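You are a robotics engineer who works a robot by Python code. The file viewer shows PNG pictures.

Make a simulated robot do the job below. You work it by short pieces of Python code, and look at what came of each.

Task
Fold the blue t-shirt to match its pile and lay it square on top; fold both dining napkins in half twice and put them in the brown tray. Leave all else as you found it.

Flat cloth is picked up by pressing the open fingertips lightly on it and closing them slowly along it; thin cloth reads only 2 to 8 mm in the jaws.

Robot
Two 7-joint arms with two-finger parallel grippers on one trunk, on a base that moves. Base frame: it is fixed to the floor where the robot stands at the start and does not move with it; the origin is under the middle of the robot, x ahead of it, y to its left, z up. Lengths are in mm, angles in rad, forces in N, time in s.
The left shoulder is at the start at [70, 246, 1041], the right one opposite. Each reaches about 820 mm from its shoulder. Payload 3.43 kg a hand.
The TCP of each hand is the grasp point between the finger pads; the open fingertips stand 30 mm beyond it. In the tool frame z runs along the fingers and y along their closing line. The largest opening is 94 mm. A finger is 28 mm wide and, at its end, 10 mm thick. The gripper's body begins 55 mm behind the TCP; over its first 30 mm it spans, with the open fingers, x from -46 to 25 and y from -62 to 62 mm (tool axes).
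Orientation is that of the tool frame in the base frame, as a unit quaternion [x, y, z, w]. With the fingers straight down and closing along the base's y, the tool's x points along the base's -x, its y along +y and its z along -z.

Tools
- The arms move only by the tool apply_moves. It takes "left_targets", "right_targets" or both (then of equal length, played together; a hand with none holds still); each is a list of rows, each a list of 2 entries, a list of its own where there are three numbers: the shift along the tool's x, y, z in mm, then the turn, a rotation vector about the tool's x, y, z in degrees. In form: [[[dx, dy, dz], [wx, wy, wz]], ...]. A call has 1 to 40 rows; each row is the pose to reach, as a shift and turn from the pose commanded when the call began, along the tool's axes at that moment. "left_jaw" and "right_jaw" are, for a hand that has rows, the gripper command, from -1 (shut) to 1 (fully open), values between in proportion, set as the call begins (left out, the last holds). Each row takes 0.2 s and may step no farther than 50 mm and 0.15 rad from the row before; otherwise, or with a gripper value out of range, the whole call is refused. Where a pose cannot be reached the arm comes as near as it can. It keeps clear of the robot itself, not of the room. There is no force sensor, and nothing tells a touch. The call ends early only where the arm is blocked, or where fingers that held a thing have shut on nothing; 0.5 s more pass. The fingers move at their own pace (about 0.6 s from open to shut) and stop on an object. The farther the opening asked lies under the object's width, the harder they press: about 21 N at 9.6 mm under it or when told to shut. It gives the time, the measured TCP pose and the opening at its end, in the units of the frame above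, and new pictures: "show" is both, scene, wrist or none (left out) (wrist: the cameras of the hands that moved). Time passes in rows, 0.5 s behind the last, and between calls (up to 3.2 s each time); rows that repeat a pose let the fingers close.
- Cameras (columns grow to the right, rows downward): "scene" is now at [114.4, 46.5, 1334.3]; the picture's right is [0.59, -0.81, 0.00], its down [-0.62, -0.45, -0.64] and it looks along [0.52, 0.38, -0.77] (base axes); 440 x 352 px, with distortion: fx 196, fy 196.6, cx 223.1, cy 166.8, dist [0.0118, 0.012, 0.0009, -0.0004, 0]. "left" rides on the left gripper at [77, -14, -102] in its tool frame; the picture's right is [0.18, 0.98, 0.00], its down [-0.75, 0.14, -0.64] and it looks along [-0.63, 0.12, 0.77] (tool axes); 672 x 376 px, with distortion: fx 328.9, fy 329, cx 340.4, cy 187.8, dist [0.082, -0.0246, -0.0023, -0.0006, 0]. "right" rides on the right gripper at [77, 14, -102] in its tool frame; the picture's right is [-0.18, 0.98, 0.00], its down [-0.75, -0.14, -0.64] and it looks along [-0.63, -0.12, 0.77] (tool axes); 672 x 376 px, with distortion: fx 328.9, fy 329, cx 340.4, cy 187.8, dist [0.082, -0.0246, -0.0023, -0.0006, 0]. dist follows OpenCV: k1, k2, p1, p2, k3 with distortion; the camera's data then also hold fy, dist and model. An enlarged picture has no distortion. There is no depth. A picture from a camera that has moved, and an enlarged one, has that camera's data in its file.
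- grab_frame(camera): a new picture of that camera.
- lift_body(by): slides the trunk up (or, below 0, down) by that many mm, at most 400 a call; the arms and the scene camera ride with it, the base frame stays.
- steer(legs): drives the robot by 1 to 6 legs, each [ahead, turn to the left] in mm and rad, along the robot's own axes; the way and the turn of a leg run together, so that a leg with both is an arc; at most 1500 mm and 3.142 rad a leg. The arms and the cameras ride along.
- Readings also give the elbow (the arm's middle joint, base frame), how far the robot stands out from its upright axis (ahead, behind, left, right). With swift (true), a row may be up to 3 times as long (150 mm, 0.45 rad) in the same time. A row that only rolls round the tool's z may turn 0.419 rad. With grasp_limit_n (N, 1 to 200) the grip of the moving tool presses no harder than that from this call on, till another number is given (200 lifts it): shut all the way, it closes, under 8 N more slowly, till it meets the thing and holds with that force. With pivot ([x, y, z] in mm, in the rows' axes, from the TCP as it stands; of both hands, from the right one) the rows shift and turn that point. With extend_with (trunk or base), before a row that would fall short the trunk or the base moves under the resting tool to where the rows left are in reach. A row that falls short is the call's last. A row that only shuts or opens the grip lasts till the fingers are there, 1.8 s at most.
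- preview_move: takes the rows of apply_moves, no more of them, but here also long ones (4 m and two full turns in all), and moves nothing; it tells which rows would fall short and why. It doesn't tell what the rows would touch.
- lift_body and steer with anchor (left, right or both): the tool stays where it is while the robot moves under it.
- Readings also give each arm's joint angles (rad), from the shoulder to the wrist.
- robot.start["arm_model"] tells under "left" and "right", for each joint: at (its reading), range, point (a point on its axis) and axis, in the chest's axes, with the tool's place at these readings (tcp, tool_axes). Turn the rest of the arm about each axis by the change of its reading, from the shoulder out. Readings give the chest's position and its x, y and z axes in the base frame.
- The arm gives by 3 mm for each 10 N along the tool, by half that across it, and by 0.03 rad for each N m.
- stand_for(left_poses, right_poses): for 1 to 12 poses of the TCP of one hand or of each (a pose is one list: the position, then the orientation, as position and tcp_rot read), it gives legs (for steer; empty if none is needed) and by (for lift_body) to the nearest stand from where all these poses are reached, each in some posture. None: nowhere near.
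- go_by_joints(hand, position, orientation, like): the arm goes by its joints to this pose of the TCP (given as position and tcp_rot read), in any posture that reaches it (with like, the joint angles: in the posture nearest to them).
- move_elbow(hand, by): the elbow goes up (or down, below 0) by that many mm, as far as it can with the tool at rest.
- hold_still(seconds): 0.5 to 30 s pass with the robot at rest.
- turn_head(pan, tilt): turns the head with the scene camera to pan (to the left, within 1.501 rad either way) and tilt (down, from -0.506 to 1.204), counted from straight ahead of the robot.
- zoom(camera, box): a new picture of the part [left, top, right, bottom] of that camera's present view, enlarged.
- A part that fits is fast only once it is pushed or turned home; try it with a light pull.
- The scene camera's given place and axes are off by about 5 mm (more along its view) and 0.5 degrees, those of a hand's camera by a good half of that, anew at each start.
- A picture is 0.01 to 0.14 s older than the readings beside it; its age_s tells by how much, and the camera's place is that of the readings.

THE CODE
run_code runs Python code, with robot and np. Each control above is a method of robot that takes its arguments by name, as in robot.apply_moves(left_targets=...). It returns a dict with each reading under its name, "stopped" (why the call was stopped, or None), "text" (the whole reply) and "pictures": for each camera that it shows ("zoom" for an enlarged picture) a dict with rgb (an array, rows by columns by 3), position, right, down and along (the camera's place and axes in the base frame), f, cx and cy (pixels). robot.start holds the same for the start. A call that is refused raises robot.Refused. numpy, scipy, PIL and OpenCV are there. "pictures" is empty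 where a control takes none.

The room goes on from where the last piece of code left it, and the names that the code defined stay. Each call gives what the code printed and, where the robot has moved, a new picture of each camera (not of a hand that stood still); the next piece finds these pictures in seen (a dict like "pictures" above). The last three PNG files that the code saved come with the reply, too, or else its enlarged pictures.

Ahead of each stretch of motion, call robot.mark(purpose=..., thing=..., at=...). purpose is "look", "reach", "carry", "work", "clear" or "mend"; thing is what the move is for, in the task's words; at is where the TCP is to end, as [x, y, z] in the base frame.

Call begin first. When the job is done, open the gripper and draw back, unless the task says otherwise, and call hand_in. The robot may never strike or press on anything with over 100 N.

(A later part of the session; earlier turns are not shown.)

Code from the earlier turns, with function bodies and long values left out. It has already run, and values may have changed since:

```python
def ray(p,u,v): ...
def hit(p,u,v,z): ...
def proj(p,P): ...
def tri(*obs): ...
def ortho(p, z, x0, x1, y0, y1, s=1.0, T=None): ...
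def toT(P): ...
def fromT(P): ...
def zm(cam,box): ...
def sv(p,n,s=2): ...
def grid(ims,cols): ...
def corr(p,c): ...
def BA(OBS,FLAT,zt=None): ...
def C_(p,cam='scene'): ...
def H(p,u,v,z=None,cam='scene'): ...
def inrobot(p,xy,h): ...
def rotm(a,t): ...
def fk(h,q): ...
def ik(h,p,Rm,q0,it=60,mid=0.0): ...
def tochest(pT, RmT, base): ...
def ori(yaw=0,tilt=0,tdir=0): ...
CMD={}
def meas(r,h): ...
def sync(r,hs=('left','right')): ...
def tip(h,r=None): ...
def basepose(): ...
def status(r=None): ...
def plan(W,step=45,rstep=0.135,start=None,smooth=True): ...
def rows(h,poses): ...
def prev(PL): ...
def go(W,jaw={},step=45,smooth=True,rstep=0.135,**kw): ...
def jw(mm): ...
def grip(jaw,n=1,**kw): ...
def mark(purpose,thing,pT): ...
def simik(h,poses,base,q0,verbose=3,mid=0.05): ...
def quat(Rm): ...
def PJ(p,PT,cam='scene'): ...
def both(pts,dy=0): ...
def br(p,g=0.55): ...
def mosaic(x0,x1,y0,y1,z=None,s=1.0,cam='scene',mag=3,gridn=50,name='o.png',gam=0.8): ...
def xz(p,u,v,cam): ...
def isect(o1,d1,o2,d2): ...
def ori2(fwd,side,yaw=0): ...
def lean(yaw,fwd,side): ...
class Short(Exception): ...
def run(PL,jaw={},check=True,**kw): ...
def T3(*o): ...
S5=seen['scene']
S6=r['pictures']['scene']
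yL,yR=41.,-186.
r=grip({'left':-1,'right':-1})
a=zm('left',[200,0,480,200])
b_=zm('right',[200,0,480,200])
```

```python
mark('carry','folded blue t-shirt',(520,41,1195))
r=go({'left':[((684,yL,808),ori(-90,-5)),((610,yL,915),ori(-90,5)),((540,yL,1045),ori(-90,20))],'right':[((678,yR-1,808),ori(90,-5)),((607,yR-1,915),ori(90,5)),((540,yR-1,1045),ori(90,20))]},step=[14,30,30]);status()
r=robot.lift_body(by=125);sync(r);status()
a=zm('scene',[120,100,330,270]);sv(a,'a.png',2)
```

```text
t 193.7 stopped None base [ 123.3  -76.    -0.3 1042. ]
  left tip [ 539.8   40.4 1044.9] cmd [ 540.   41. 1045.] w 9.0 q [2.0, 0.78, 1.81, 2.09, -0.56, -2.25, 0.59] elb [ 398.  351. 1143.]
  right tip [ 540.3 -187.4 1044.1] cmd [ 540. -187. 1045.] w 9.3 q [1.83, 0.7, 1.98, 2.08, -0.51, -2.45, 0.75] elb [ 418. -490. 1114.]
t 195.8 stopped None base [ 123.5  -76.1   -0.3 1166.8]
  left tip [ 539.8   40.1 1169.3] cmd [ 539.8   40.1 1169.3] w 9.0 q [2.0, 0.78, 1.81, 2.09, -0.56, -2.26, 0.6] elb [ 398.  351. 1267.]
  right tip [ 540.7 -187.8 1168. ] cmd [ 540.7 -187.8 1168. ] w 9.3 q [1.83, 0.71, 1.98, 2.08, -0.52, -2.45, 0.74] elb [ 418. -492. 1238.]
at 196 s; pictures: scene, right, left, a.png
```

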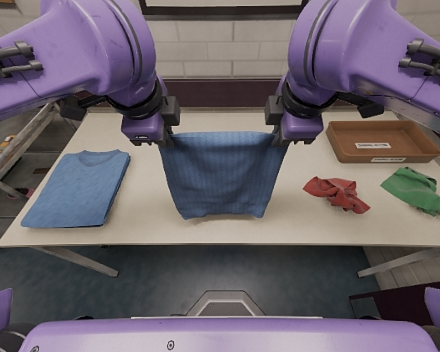

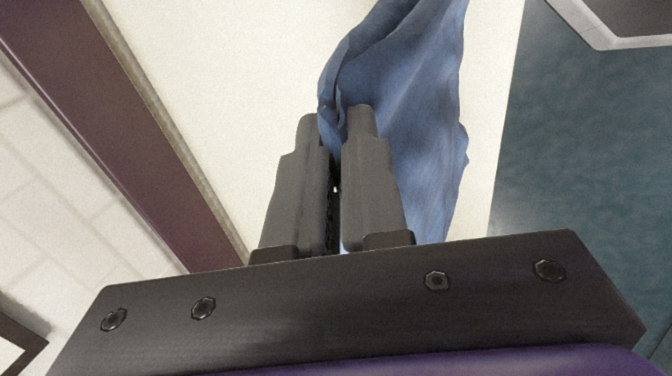

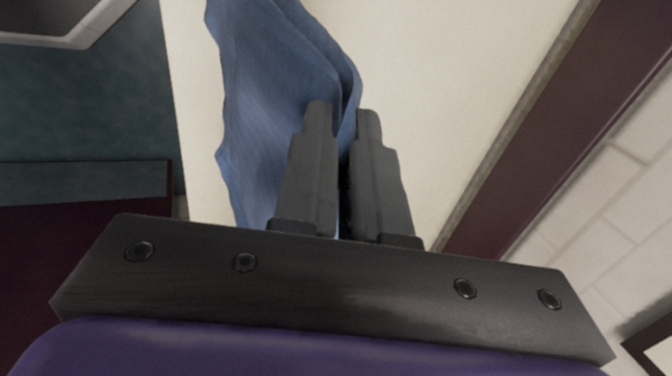

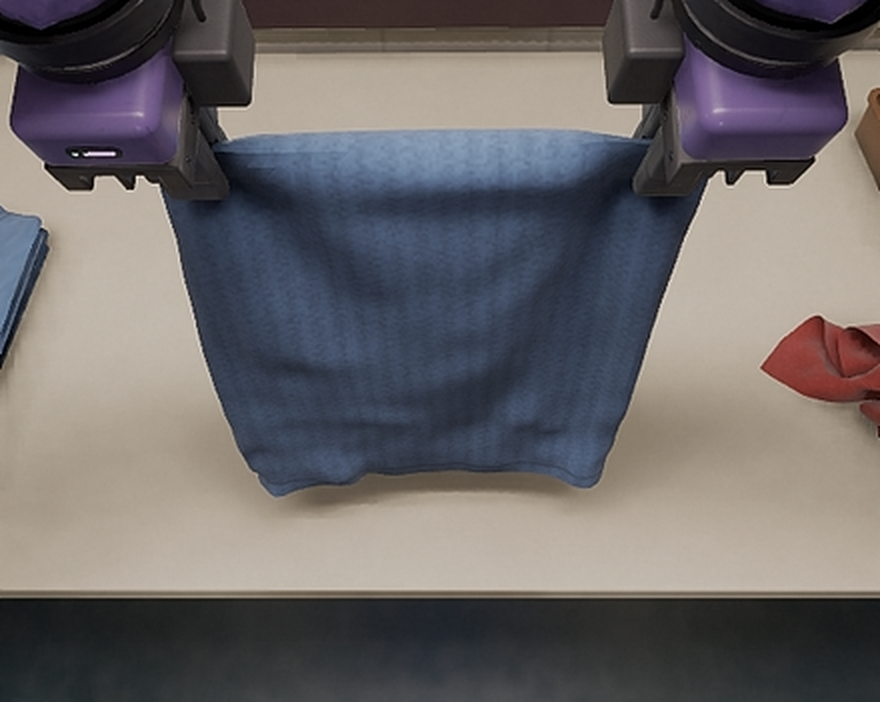

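```python
Z7=zm('scene',[165,180,285,240]);sv(br(Z7,.7),'a.png',2.3)
b_=zm('left',[150,0,420,260]);c_=zm('right',[270,0,540,260]);sv(grid([br(b_,.8),br(c_,1)],2),'b.png',1.1)
M=mosaic(440,920,280,700,s=0.6,z=810,name='c.png')
```

```text
at 201 s; pictures: a.png, b.png, c.png
```

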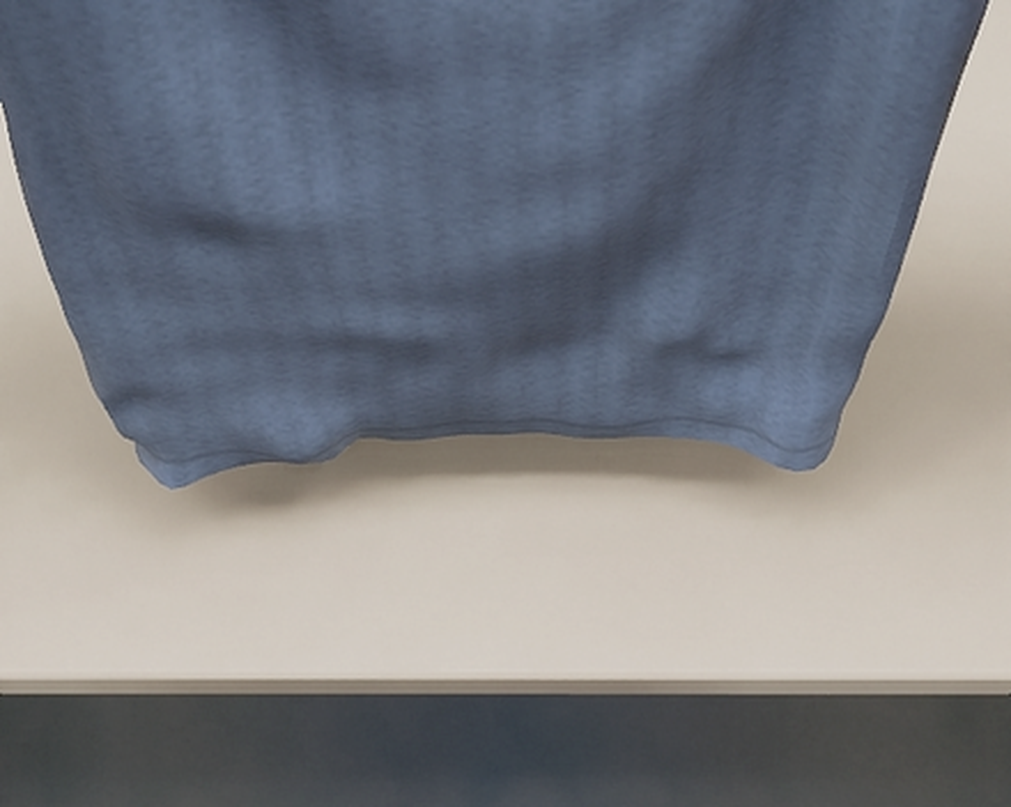

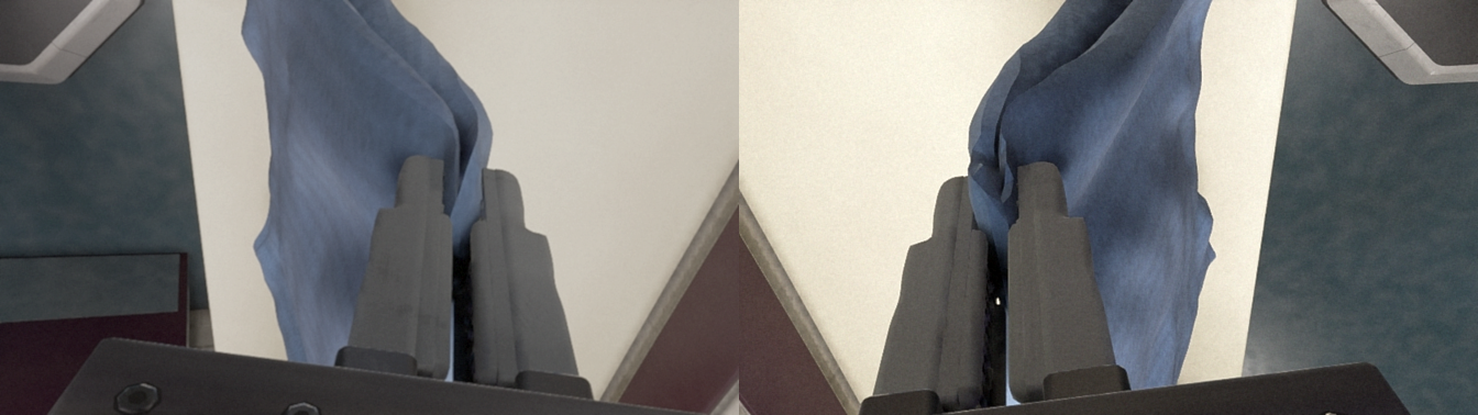

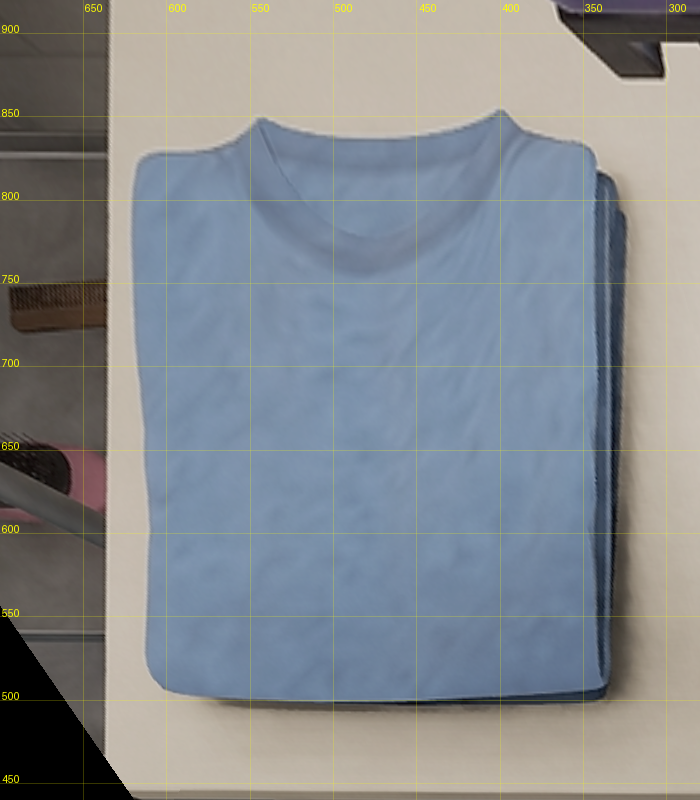

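```python
k=1/2.3;j=1/1.1
print(T3((Z7,'scene',175*k,488*k),(b_,'left',243*j,30*j)),T3((Z7,'scene',175*k,488*k),(c_,'right',476*j,257*j)))
print(T3((Z7,'scene',815*k,470*k),(b_,'left',254*j,245*j)))
print(T3((Z7,'scene',330*k,462*k),(c_,'right',463*j,195*j)))
d_=zm('left',[200,0,340,80]);e_=zm('right',[340,0,480,80]);sv(grid([br(d_,.8),br(e_,1)],2),'b.png',1.1)
```

```text
(array([482.2,  23.5, 932.5]), [17.2, 17.2]) (array([491.3,  44.6, 875.4]), [0.3, 0.3])
(array([ 499. , -193. ,  864.6]), [2.2, 2.2])
(array([506. , -10.9, 863.3]), [0.0, 0.0])
at 201 s; pictures: b.png
```

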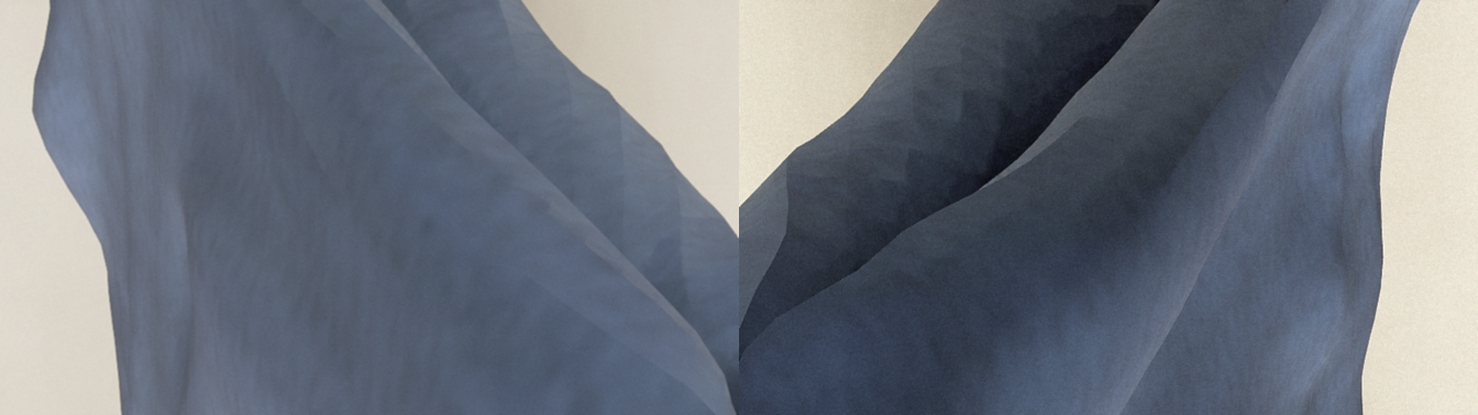

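```python
mark('carry','folded blue t-shirt',(530,590,1195))
r=robot.steer(legs=[[0,1.576],[550,0],[0,-1.571]]);sync(r);status()
```

```text
t 211.5 stopped None base [ 148.8  452.6   -3.6 1166.7]
  left tip [ 571.2  545.1 1169.7] cmd [ 571.2  545.1 1169.7] w 8.4 q [2.0, 0.78, 1.81, 2.1, -0.56, -2.25, 0.58] elb [ 447.  864. 1266.]
  right tip [ 559.2  316.8 1168.6] cmd [ 559.2  316.8 1168.6] w 8.7 q [1.83, 0.71, 1.97, 2.08, -0.52, -2.44, 0.74] elb [ 418.   21. 1239.]
at 212 s; pictures: scene, right, left
```

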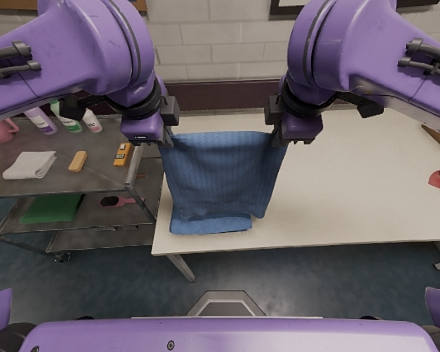

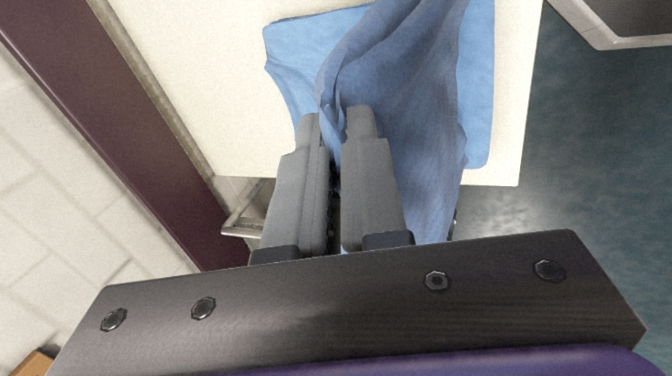

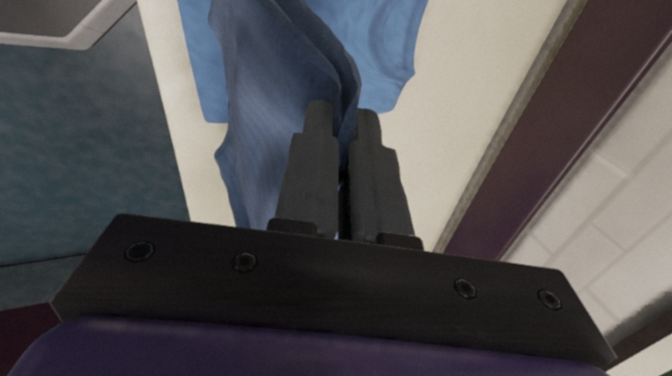

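```python
def pk(pts): return {'left':[((x,yc+114,z),ori(-90,t)) for x,yc,z,t in pts],'right':[((x,yc-114,z),ori(90,t)) for x,yc,z,t in pts]}
prev(plan(pk([(880,481,1150,30),(830,480,1108,34),(780,479,1075,38),(700,477,1005,46),(600,475,900,56),(540,474,832,62)])))
mark('carry','folded blue t-shirt',(865,595,1170))
r=go(pk([(720,465,1172,24),(880,481,1150,28)]),step=[32,22]);status()
Z8=zm('scene',[150,90,290,230]);sv(br(Z8,.7),'a.png',2.2)
```

```text
19 rows: every row is in reach
t 218.9 stopped None base [ 149.   452.4   -3.6 1167. ]
  left tip [ 879.8  595.4 1149.5] cmd [ 880.  595. 1150.] w 8.4 q [1.69, 0.38, 1.96, 0.97, -1.39, -1.94, -0.35] elb [ 514.  757. 1211.]
  right tip [ 879.5  367.2 1151.1] cmd [ 880.  367. 1150.] w 8.7 q [1.76, -0.12, 2.06, 0.44, -1.56, -1.81, -0.56] elb [ 483.  246. 1235.]
at 219 s; pictures: scene, right, left, a.png
```

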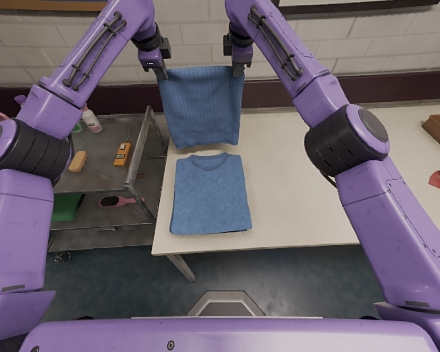

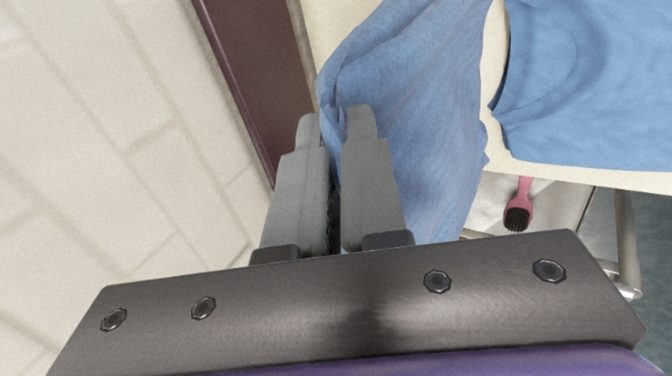

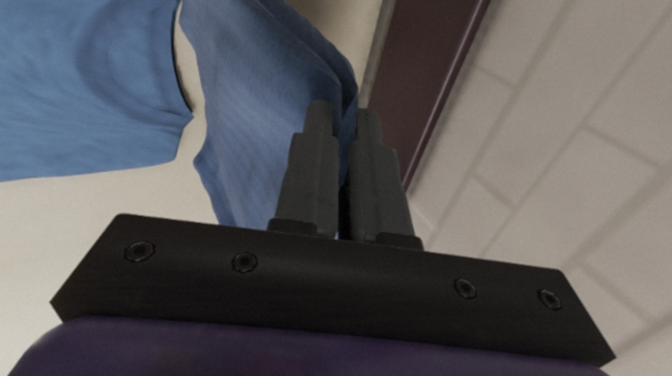

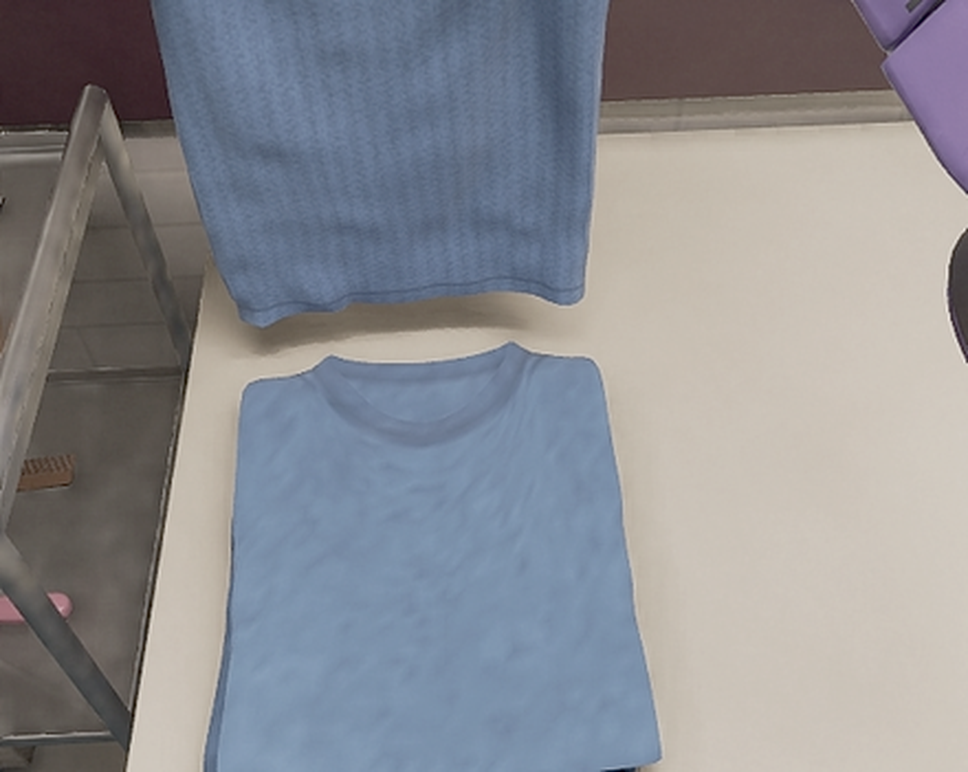

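```python
k=1/2.2
print(T3((Z8,'scene',262*k,326*k),(seen['right'],'right',489,163)))
print(T3((Z8,'scene',570*k,305*k),(seen['left'],'left',193,162)))
print('pile far corners',T3((Z8,'scene',245*k,383*k),(seen['right'],'right',512,157)),T3((Z8,'scene',597*k,362*k),(seen['left'],'left',174,159)))
PILE=mosaic(440,920,280,700,s=0.6,z=810,name='c.png')
```

```text
(array([845.6, 597.1, 854. ]), [1.0, 1.0])
(array([850.8, 362.7, 851.9]), [2.2, 2.2])
pile far corners (array([821.7, 613.8, 814.4]), [1.1, 1.1]) (array([830.2, 340.6, 808.4]), [1.1, 1.1])
at 223 s; pictures: c.png
```

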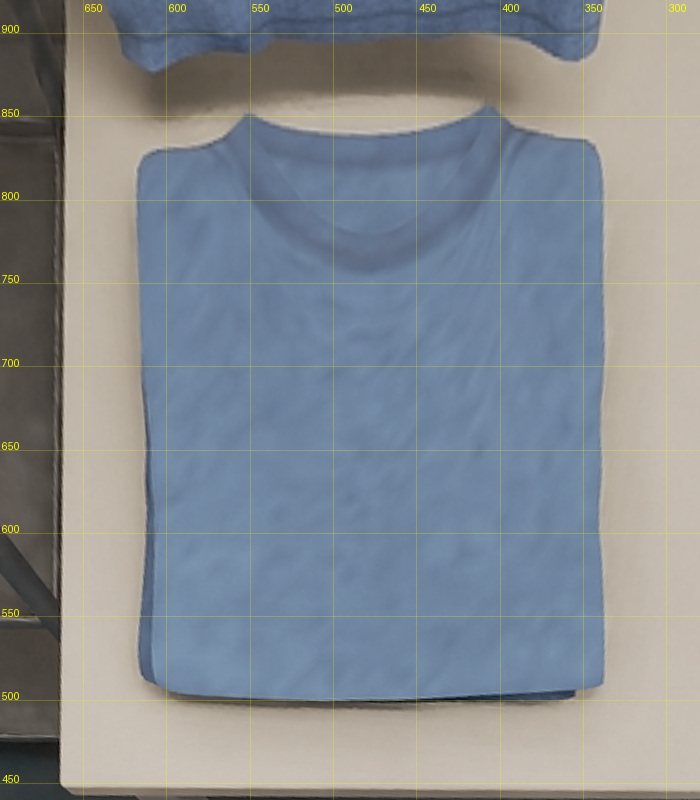

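```python
mark('carry','folded blue t-shirt',(588,591,935))
r=go(pk([(872,478,1120,30),(838,478,1105,33),(778,478,1078,38),(702,477,1010,45),(612,477,917,54)]),step=[14,16,24,28,28]);status()
M=mosaic(440,920,280,700,s=0.6,z=815,name='c.png')
```

```text
t 227.9 stopped None base [ 148.8  452.2   -3.6 1166.9]
  left tip [612.9 590.5 916.8] cmd [612. 591. 917.] w 8.4 q [1.05, 1.06, 1.56, 2.5, -2.47, -1.81, 0.6] elb [ 395.  921. 1084.]
  right tip [611.6 362.7 917.3] cmd [612. 363. 917.] w 8.7 q [1.03, 0.69, 1.6, 2.33, -2.41, -1.92, 0.57] elb [ 401.   28. 1044.]
at 228 s; pictures: scene, right, left, c.png
```

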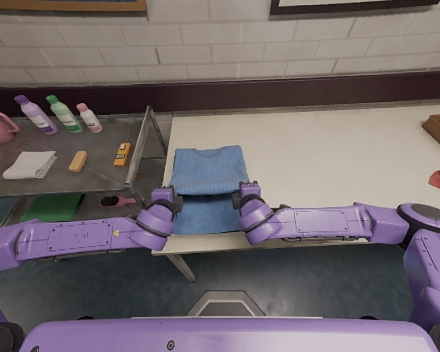

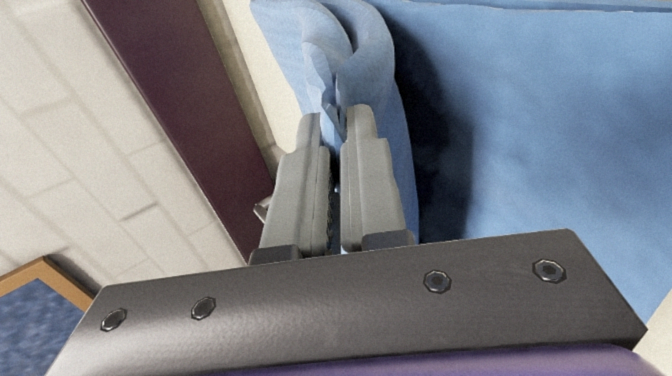

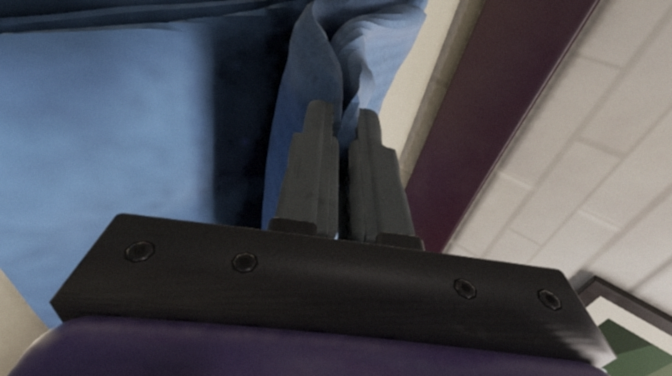

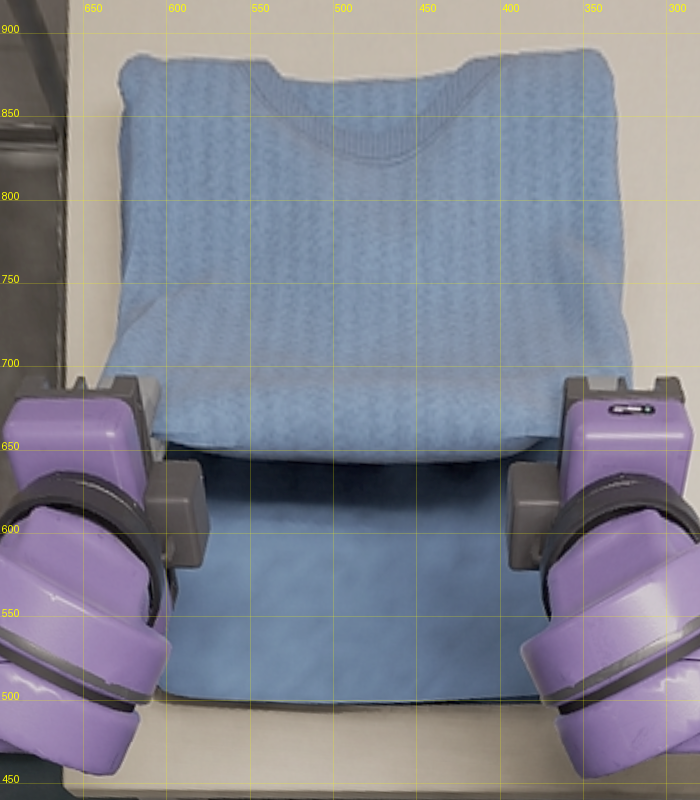

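```python
Z9=zm('scene',[160,135,260,205]);sv(br(Z9,.8),'a.png',2.3)
Z9L=zm('left',[230,0,480,140]);Z9R=zm('right',[200,0,450,140]);sv(grid([br(Z9L,.8),br(Z9R,1.1)],2),'b.png',1.1)
print(PJ(Z9L,[[850,615,812],[850,615,850],[800,615,812],[700,615,812]],'left').round())
print(PJ(Z9R,[[850,340,812],[850,340,850],[800,340,812],[700,340,812]],'right').round())
```

```text
[[455. -26.]
 [545.   4.]
 [387. -22.]
 [190. -11.]]
[[220. -25.]
 [129.   5.]
 [288. -20.]
 [484.  -4.]]
at 228 s; pictures: a.png, b.png
```

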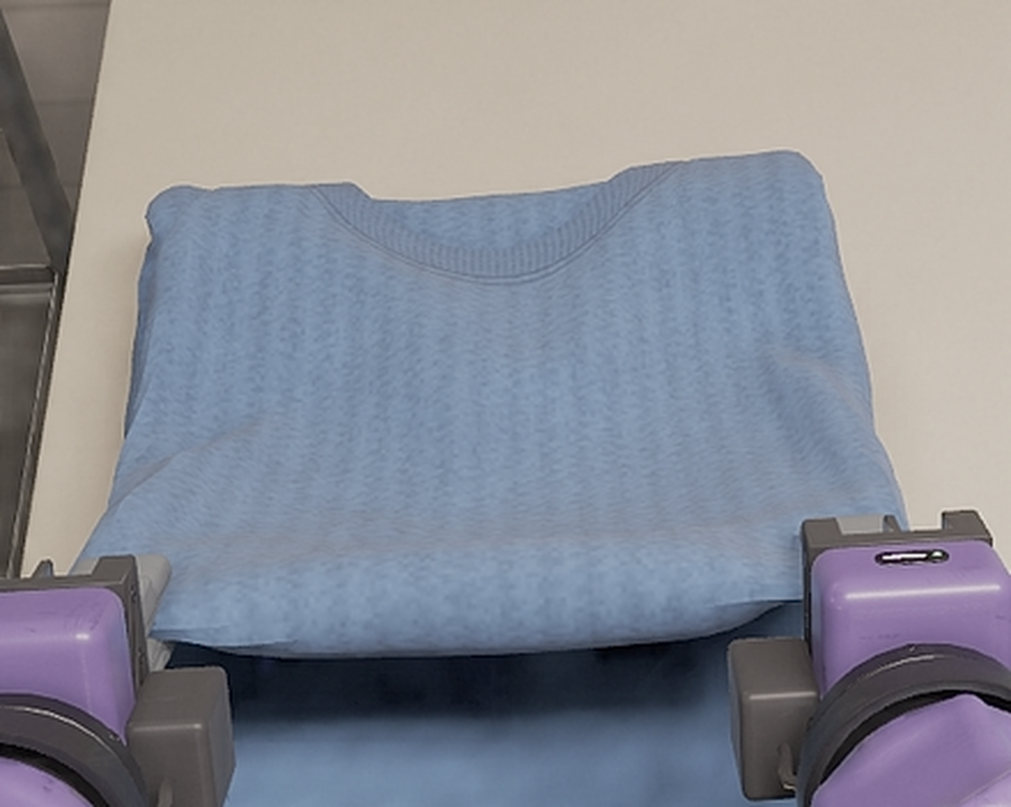

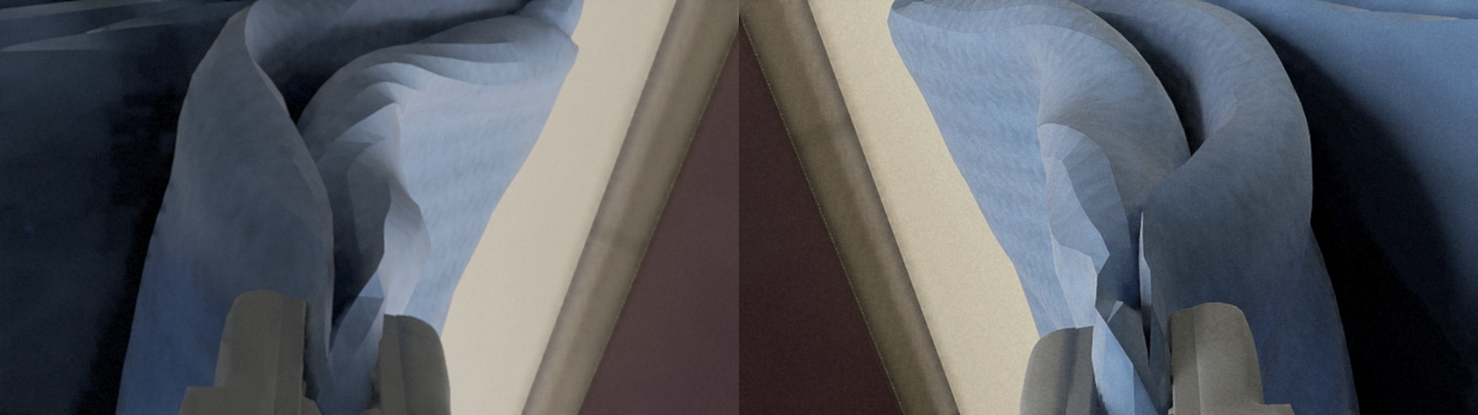

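```python
k=1/2.3
print(T3((Z9,'scene',178*k,186*k),(Z9L,'left',525,41)),T3((Z9,'scene',795*k,151*k),(Z9R,'right',137,16)))
print(T3((Z9,'scene',355*k,184*k),(Z9L,'left',497,120)))
for zz in (830,845,860): print(zz,H(Z9,505*k,280*k,zz),H(Z9,505*k,199*k,zz))
```

```text
(array([851.6, 604.3, 848.5]), [3.3, 3.3]) (array([862.1, 346.4, 843.8]), [0.3, 0.3])
(array([888.5, 549.5, 821.6]), [14.7, 14.7])
830 [809.6 472.5 830. ] [855.1 471.5 830. ]
845 [796.8 471.9 845. ] [841.2 470.9 845. ]
860 [784.1 471.3 860. ] [827.4 470.4 860. ]
at 228 s; pictures: none, as the robot has not moved
```

```python
mark('carry','folded blue t-shirt',(512,590,848))
r=go(pk([(572,477,872,58),(540,476,836,62)]),step=[20,16]);status()
M=mosaic(440,920,280,700,s=0.6,z=830,name='c.png')
Z9=zm('scene',[150,135,270,245]);sv(br(Z9,.8),'a.png',2.3)
```

```text
t 230.1 stopped None base [ 148.8  452.3   -3.6 1167. ]
  left tip [541.1 589.7 836.1] cmd [540. 590. 836.] w 8.4 q [1.12, 0.9, 0.97, 2.44, -2.86, -2.05, 1.1] elb [ 419.  893. 1064.]
  right tip [540.4 362.  835.6] cmd [540. 362. 836.] w 8.7 q [1.03, 0.63, 1.14, 2.3, -2.76, -2.06, 0.97] elb [ 402.   42. 1027.]
at 231 s; pictures: scene, right, left, c.png, a.png
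```

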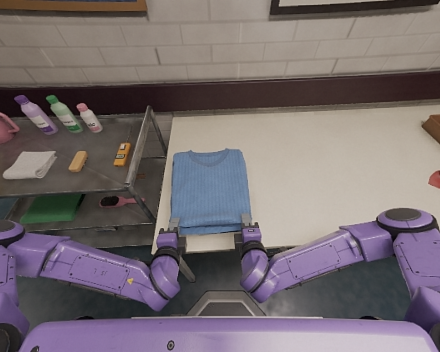

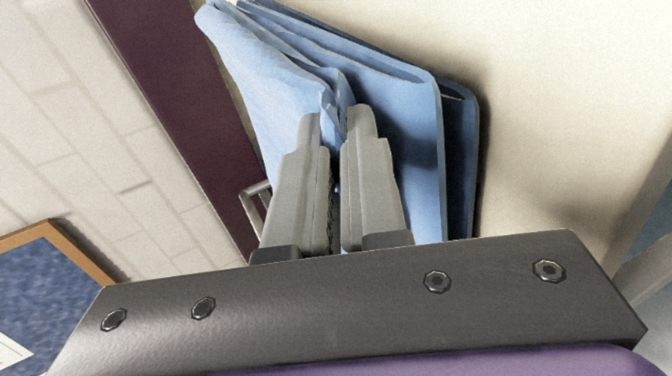

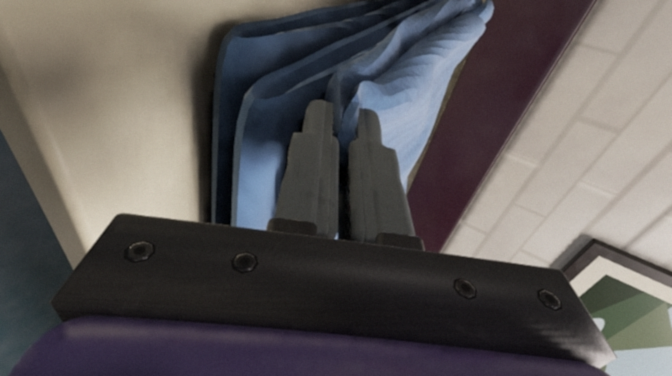

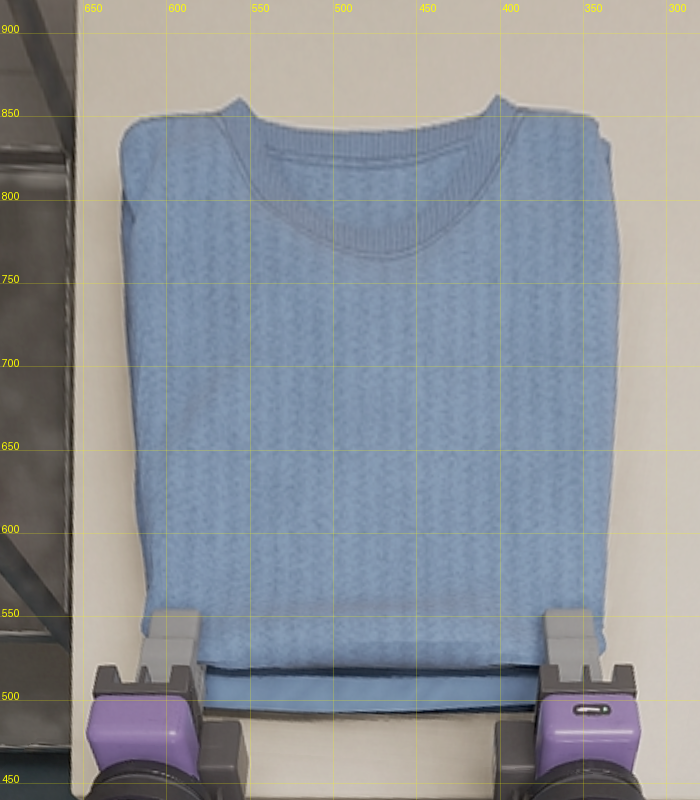

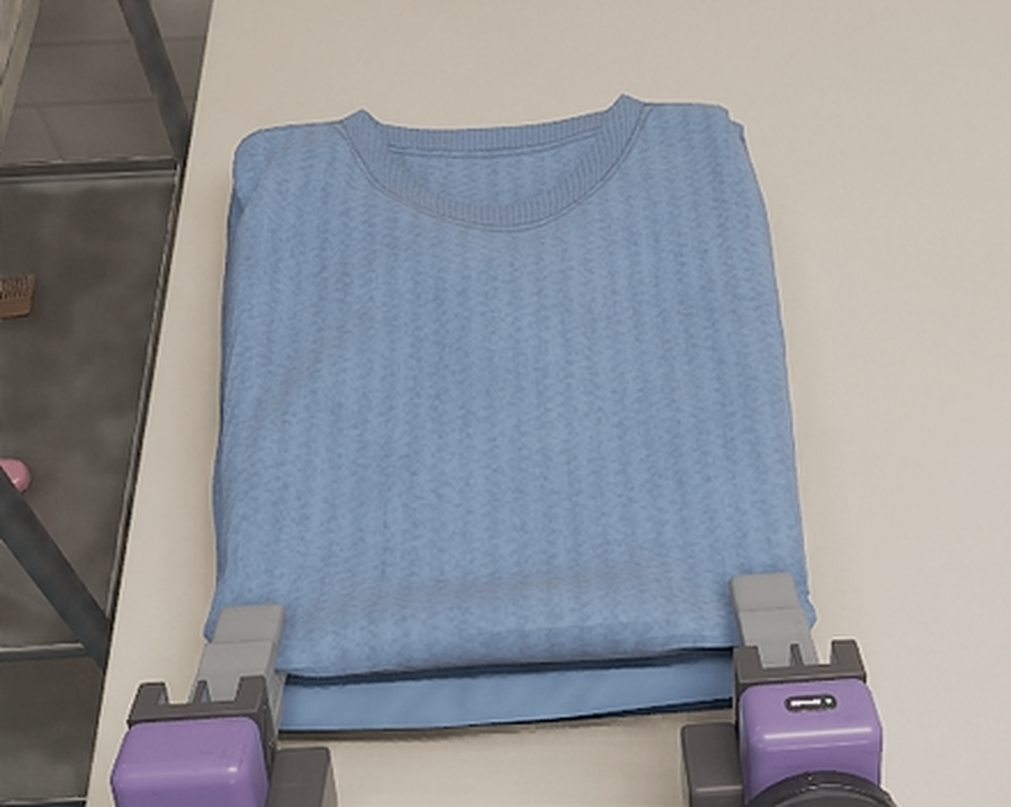

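```python
try:
    r=go(pk([(534,476,834,61)]),step=8)
except Short as e: print(e)
mark('clear','folded blue t-shirt',(425,590,850))
r=grip({'left':jw(22),'right':jw(22)});status()
r=robot.steer(legs=[[-90,0]]);sync(r);status()
M=mosaic(440,920,280,700,s=0.6,z=830,name='c.png')
Z9=zm('scene',[160,125,265,220]);sv(br(Z9,.8),'a.png',2.3)
```

```text
t 234.6 stopped None base [ 148.3  452.2   -3.6 1167.2]
  left tip [534.5 590.  834.6] cmd [534. 590. 834.] w 20.8 q [1.13, 0.88, 0.94, 2.45, -2.83, -2.07, 1.12] elb [ 422.  892. 1066.]
  right tip [533.4 361.7 834.5] cmd [534. 362. 834.] w 21.1 q [1.04, 0.62, 1.11, 2.31, -2.74, -2.09, 1.0] elb [ 404.   44. 1029.]
t 235.9 stopped None base [  59.6  457.7   -3.6 1167.2]
  left tip [444.8 595.  834.4] cmd [444.8 595.  834.4] w 20.8 q [1.13, 0.89, 0.94, 2.45, -2.83, -2.07, 1.12] elb [ 331.  897. 1066.]
  right tip [444.1 366.9 834.4] cmd [444.1 366.9 834.4] w 21.4 q [1.04, 0.62, 1.12, 2.31, -2.74, -2.09, 1.0] elb [ 313.   48. 1029.]
at 236 s; pictures: scene, right, left, c.png, a.png
```

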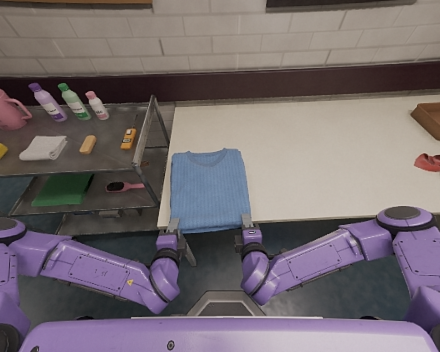

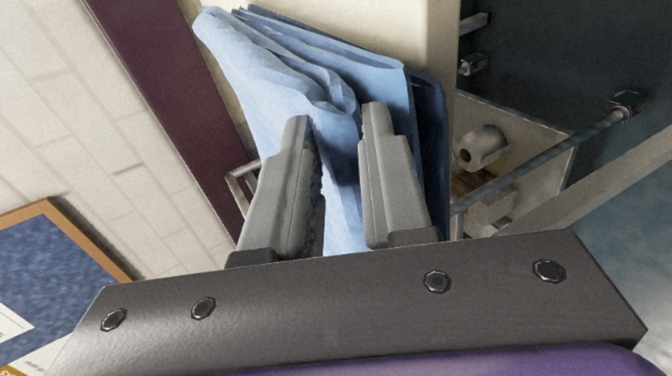

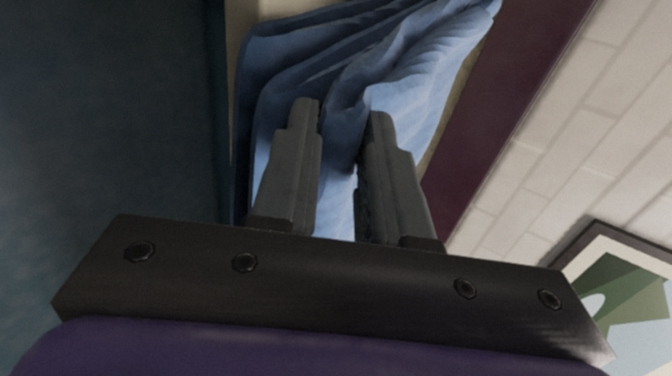

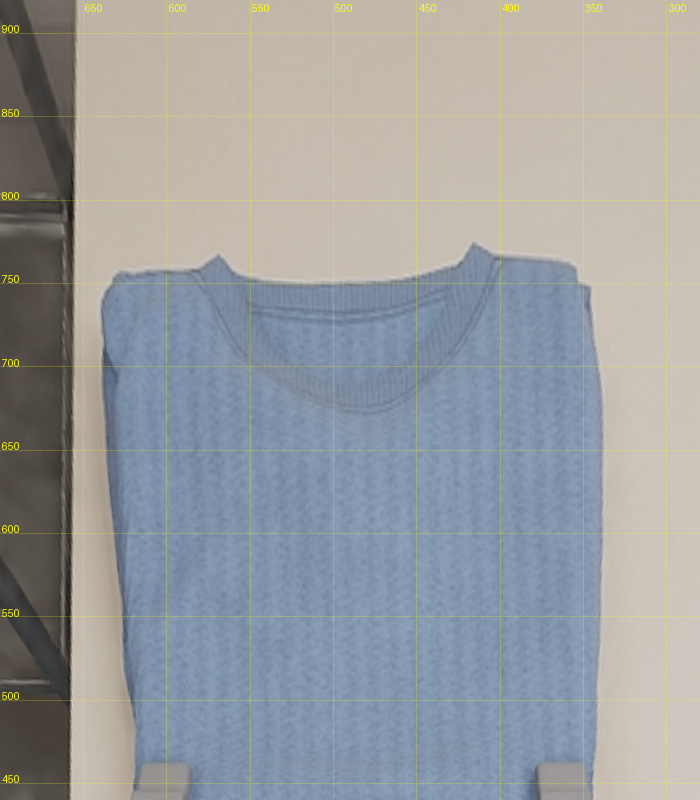

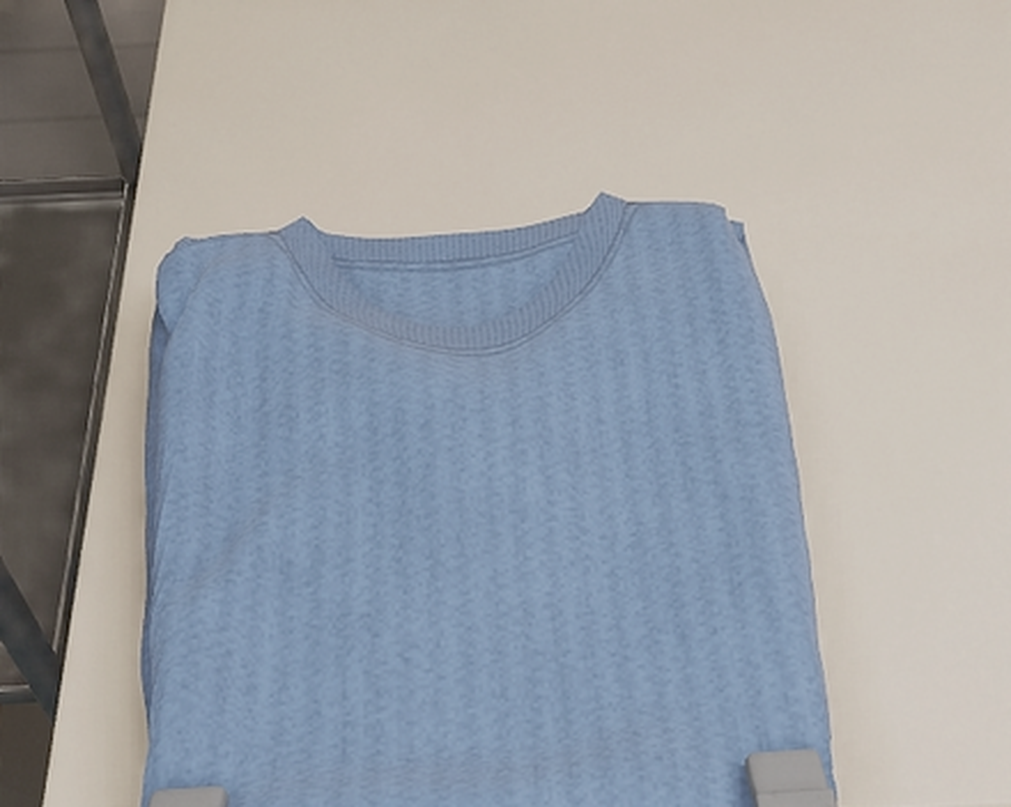

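```python
mark('mend','folded blue t-shirt',(417,595,865))
W={h:[(tip(h)+[-2,0,17],CMD[h][1])] for h in('left','right')}
r=go(W,step=9)
r=grip({'left':jw(56),'right':jw(56)});status()
```

```text
t 237.5 stopped None base [  58.   457.9   -3.6 1166.9]
  left tip [441.8 595.1 852.5] cmd [442.8 595.  851.4] w 55.5 q [1.21, 0.89, 0.91, 2.51, -2.76, -2.11, 1.15] elb [ 338.  897. 1079.]
  right tip [440.6 367.1 851.6] cmd [442.1 366.9 851.4] w 55.8 q [1.1, 0.61, 1.1, 2.36, -2.66, -2.14, 1.04] elb [ 321.   50. 1040.]
at 238 s; pictures: scene, right, left
```

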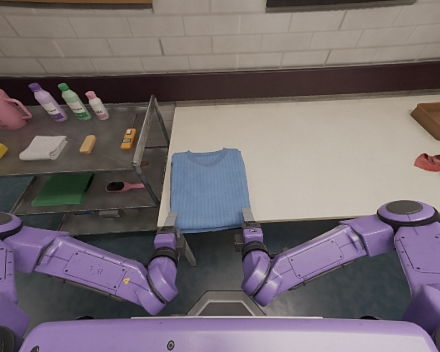

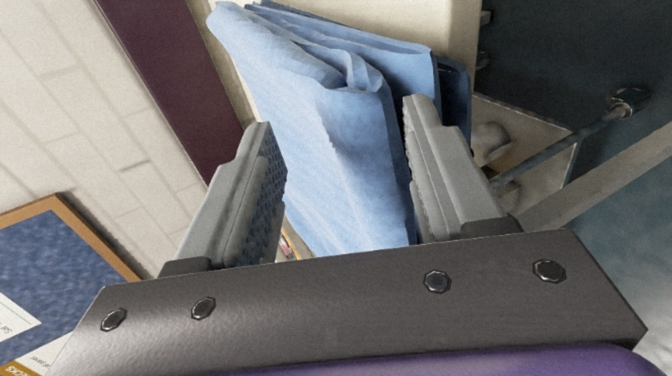

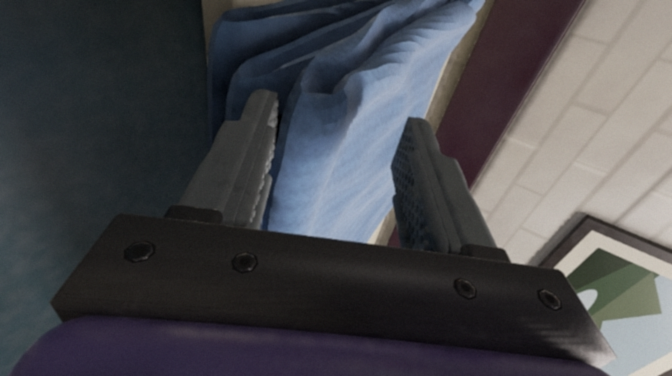

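```python
mark('mend','folded blue t-shirt and its pile',(390,597,866))
r=robot.steer(legs=[[-25,0]]);sync(r);status()
M=mosaic(360,860,280,700,s=0.6,z=830,name='c.png')
```

```text
t 239.2 stopped None base [  34.3  459.4   -3.6 1166.8]
  left tip [417.7 596.7 851.8] cmd [417.7 596.7 851.8] w 55.5 q [1.21, 0.89, 0.91, 2.51, -2.76, -2.11, 1.15] elb [ 313.  899. 1079.]
  right tip [416.7 368.6 851.6] cmd [416.7 368.6 851.6] w 55.8 q [1.1, 0.61, 1.11, 2.36, -2.66, -2.14, 1.04] elb [ 296.   51. 1040.]
at 239 s; pictures: scene, right, left, c.png
```

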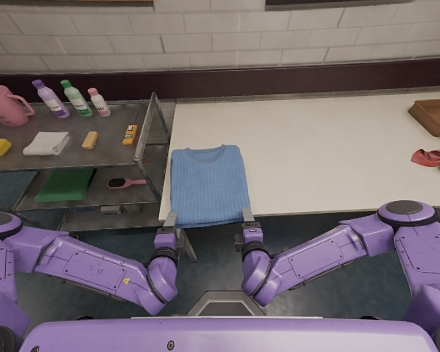

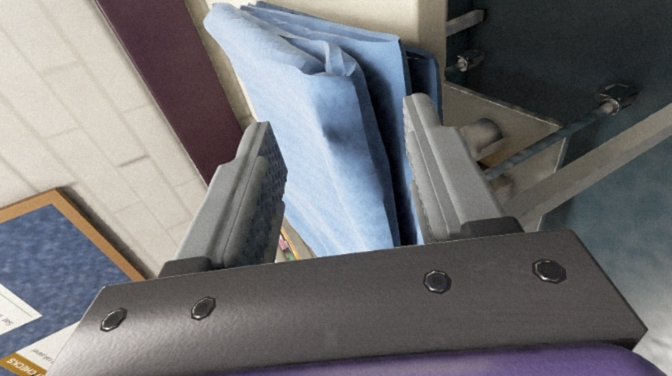

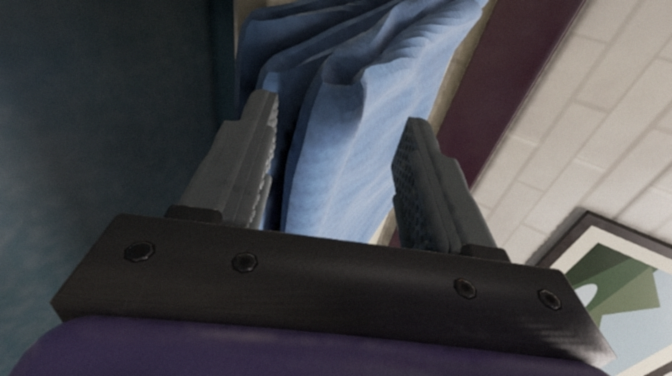

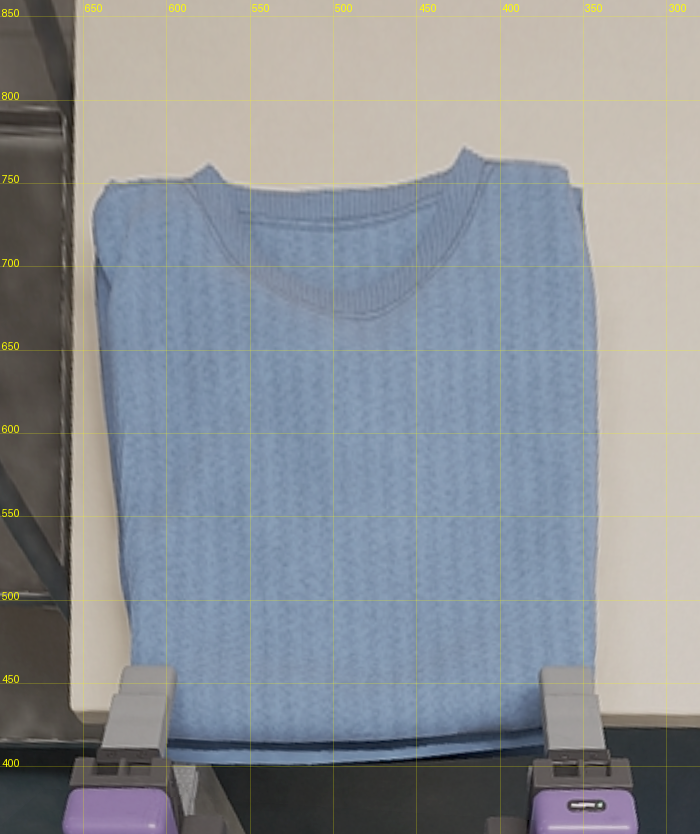

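```python
mark('mend','pile of t-shirts',(372,575,817))
r=robot.steer(legs=[[-45,0]]);sync(r)
W={'left':[((380,580,825),ori(-90,56)),((394,572,798),ori(-90,50))],'right':[((380,386,825),ori(90,56)),((398,394,798),ori(90,50))]}
W2={'left':W['left']+[((500,564,798),ori(-90,50))],'right':W['right']+[((500,386,798),ori(90,50))]}
prev(plan(W2))
r=go(W,jaw={'left':-1,'right':-1},step=14);status()
M=mosaic(360,860,280,700,s=0.6,z=805,name='c.png')
```

```text
4 rows: every row is in reach
t 242.0 stopped None base [ -11.2  462.3   -3.6 1167.4]
  left tip [395.9 571.6 797.2] cmd [394. 572. 798.] w 0.0 q [1.28, 0.72, 0.94, 2.32, -2.55, -1.89, 1.11] elb [ 304.  863. 1085.]
  right tip [399.8 394.4 797.2] cmd [398. 394. 798.] w 0.0 q [1.2, 0.49, 1.09, 2.16, -2.48, -1.87, 0.98] elb [ 280.   84. 1057.]
at 242 s; pictures: scene, right, left, c.png
```

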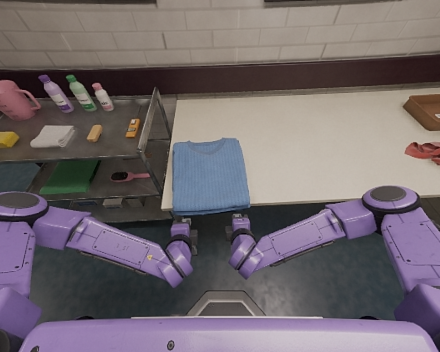

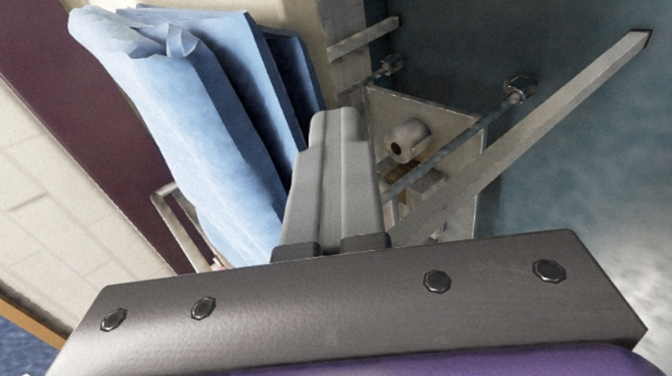

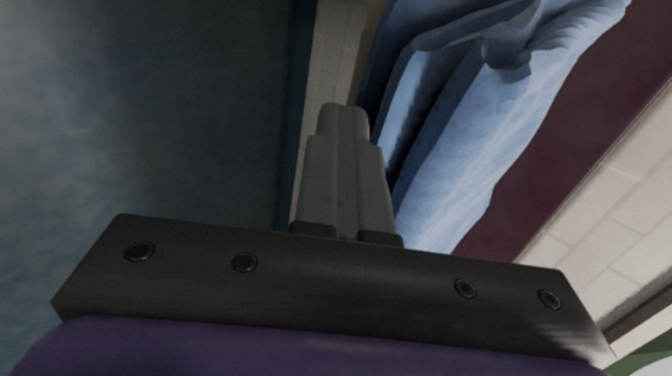

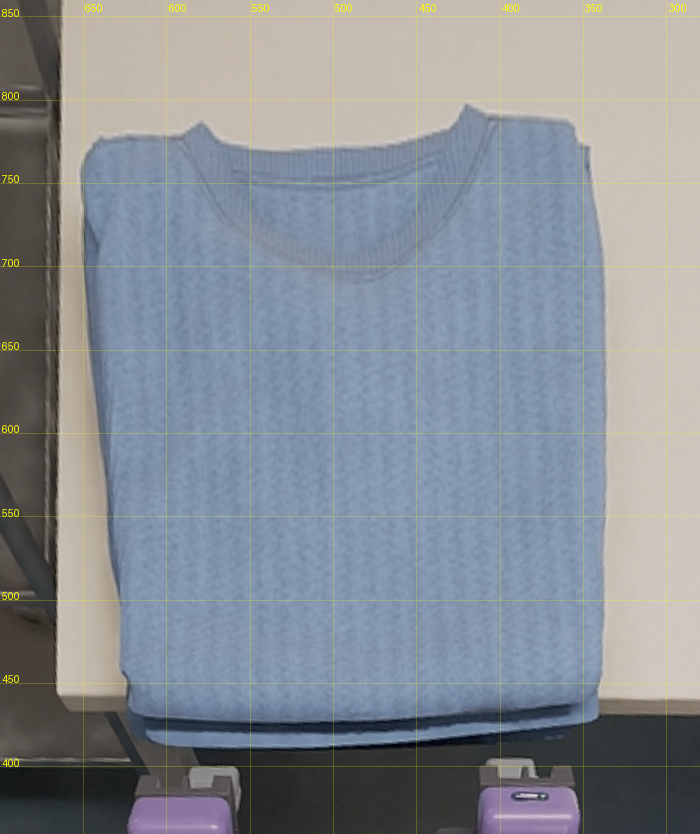

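```python
mark('mend','pile of t-shirts',(474,566,815))
r=go({'left':[((496,565,795.5),None)],'right':[((497,387,795.5),None)]},step=11);status()
M=mosaic(440,920,280,700,s=0.6,z=810,name='c.png')
```

```text
t 245.1 stopped None base [ -10.8  462.4   -3.6 1166.6]
  left tip [497.7 565.  794.3] cmd [496.  565.  795.5] w 0.0 q [1.42, 0.67, 0.98, 2.07, -2.53, -1.54, 0.9] elb [ 321.  849. 1113.]
  right tip [498.5 387.9 794.3] cmd [497.  387.  795.5] w 0.0 q [1.33, 0.46, 1.11, 1.92, -2.49, -1.52, 0.77] elb [ 296.   90. 1088.]
at 245 s; pictures: scene, right, left, c.png
```

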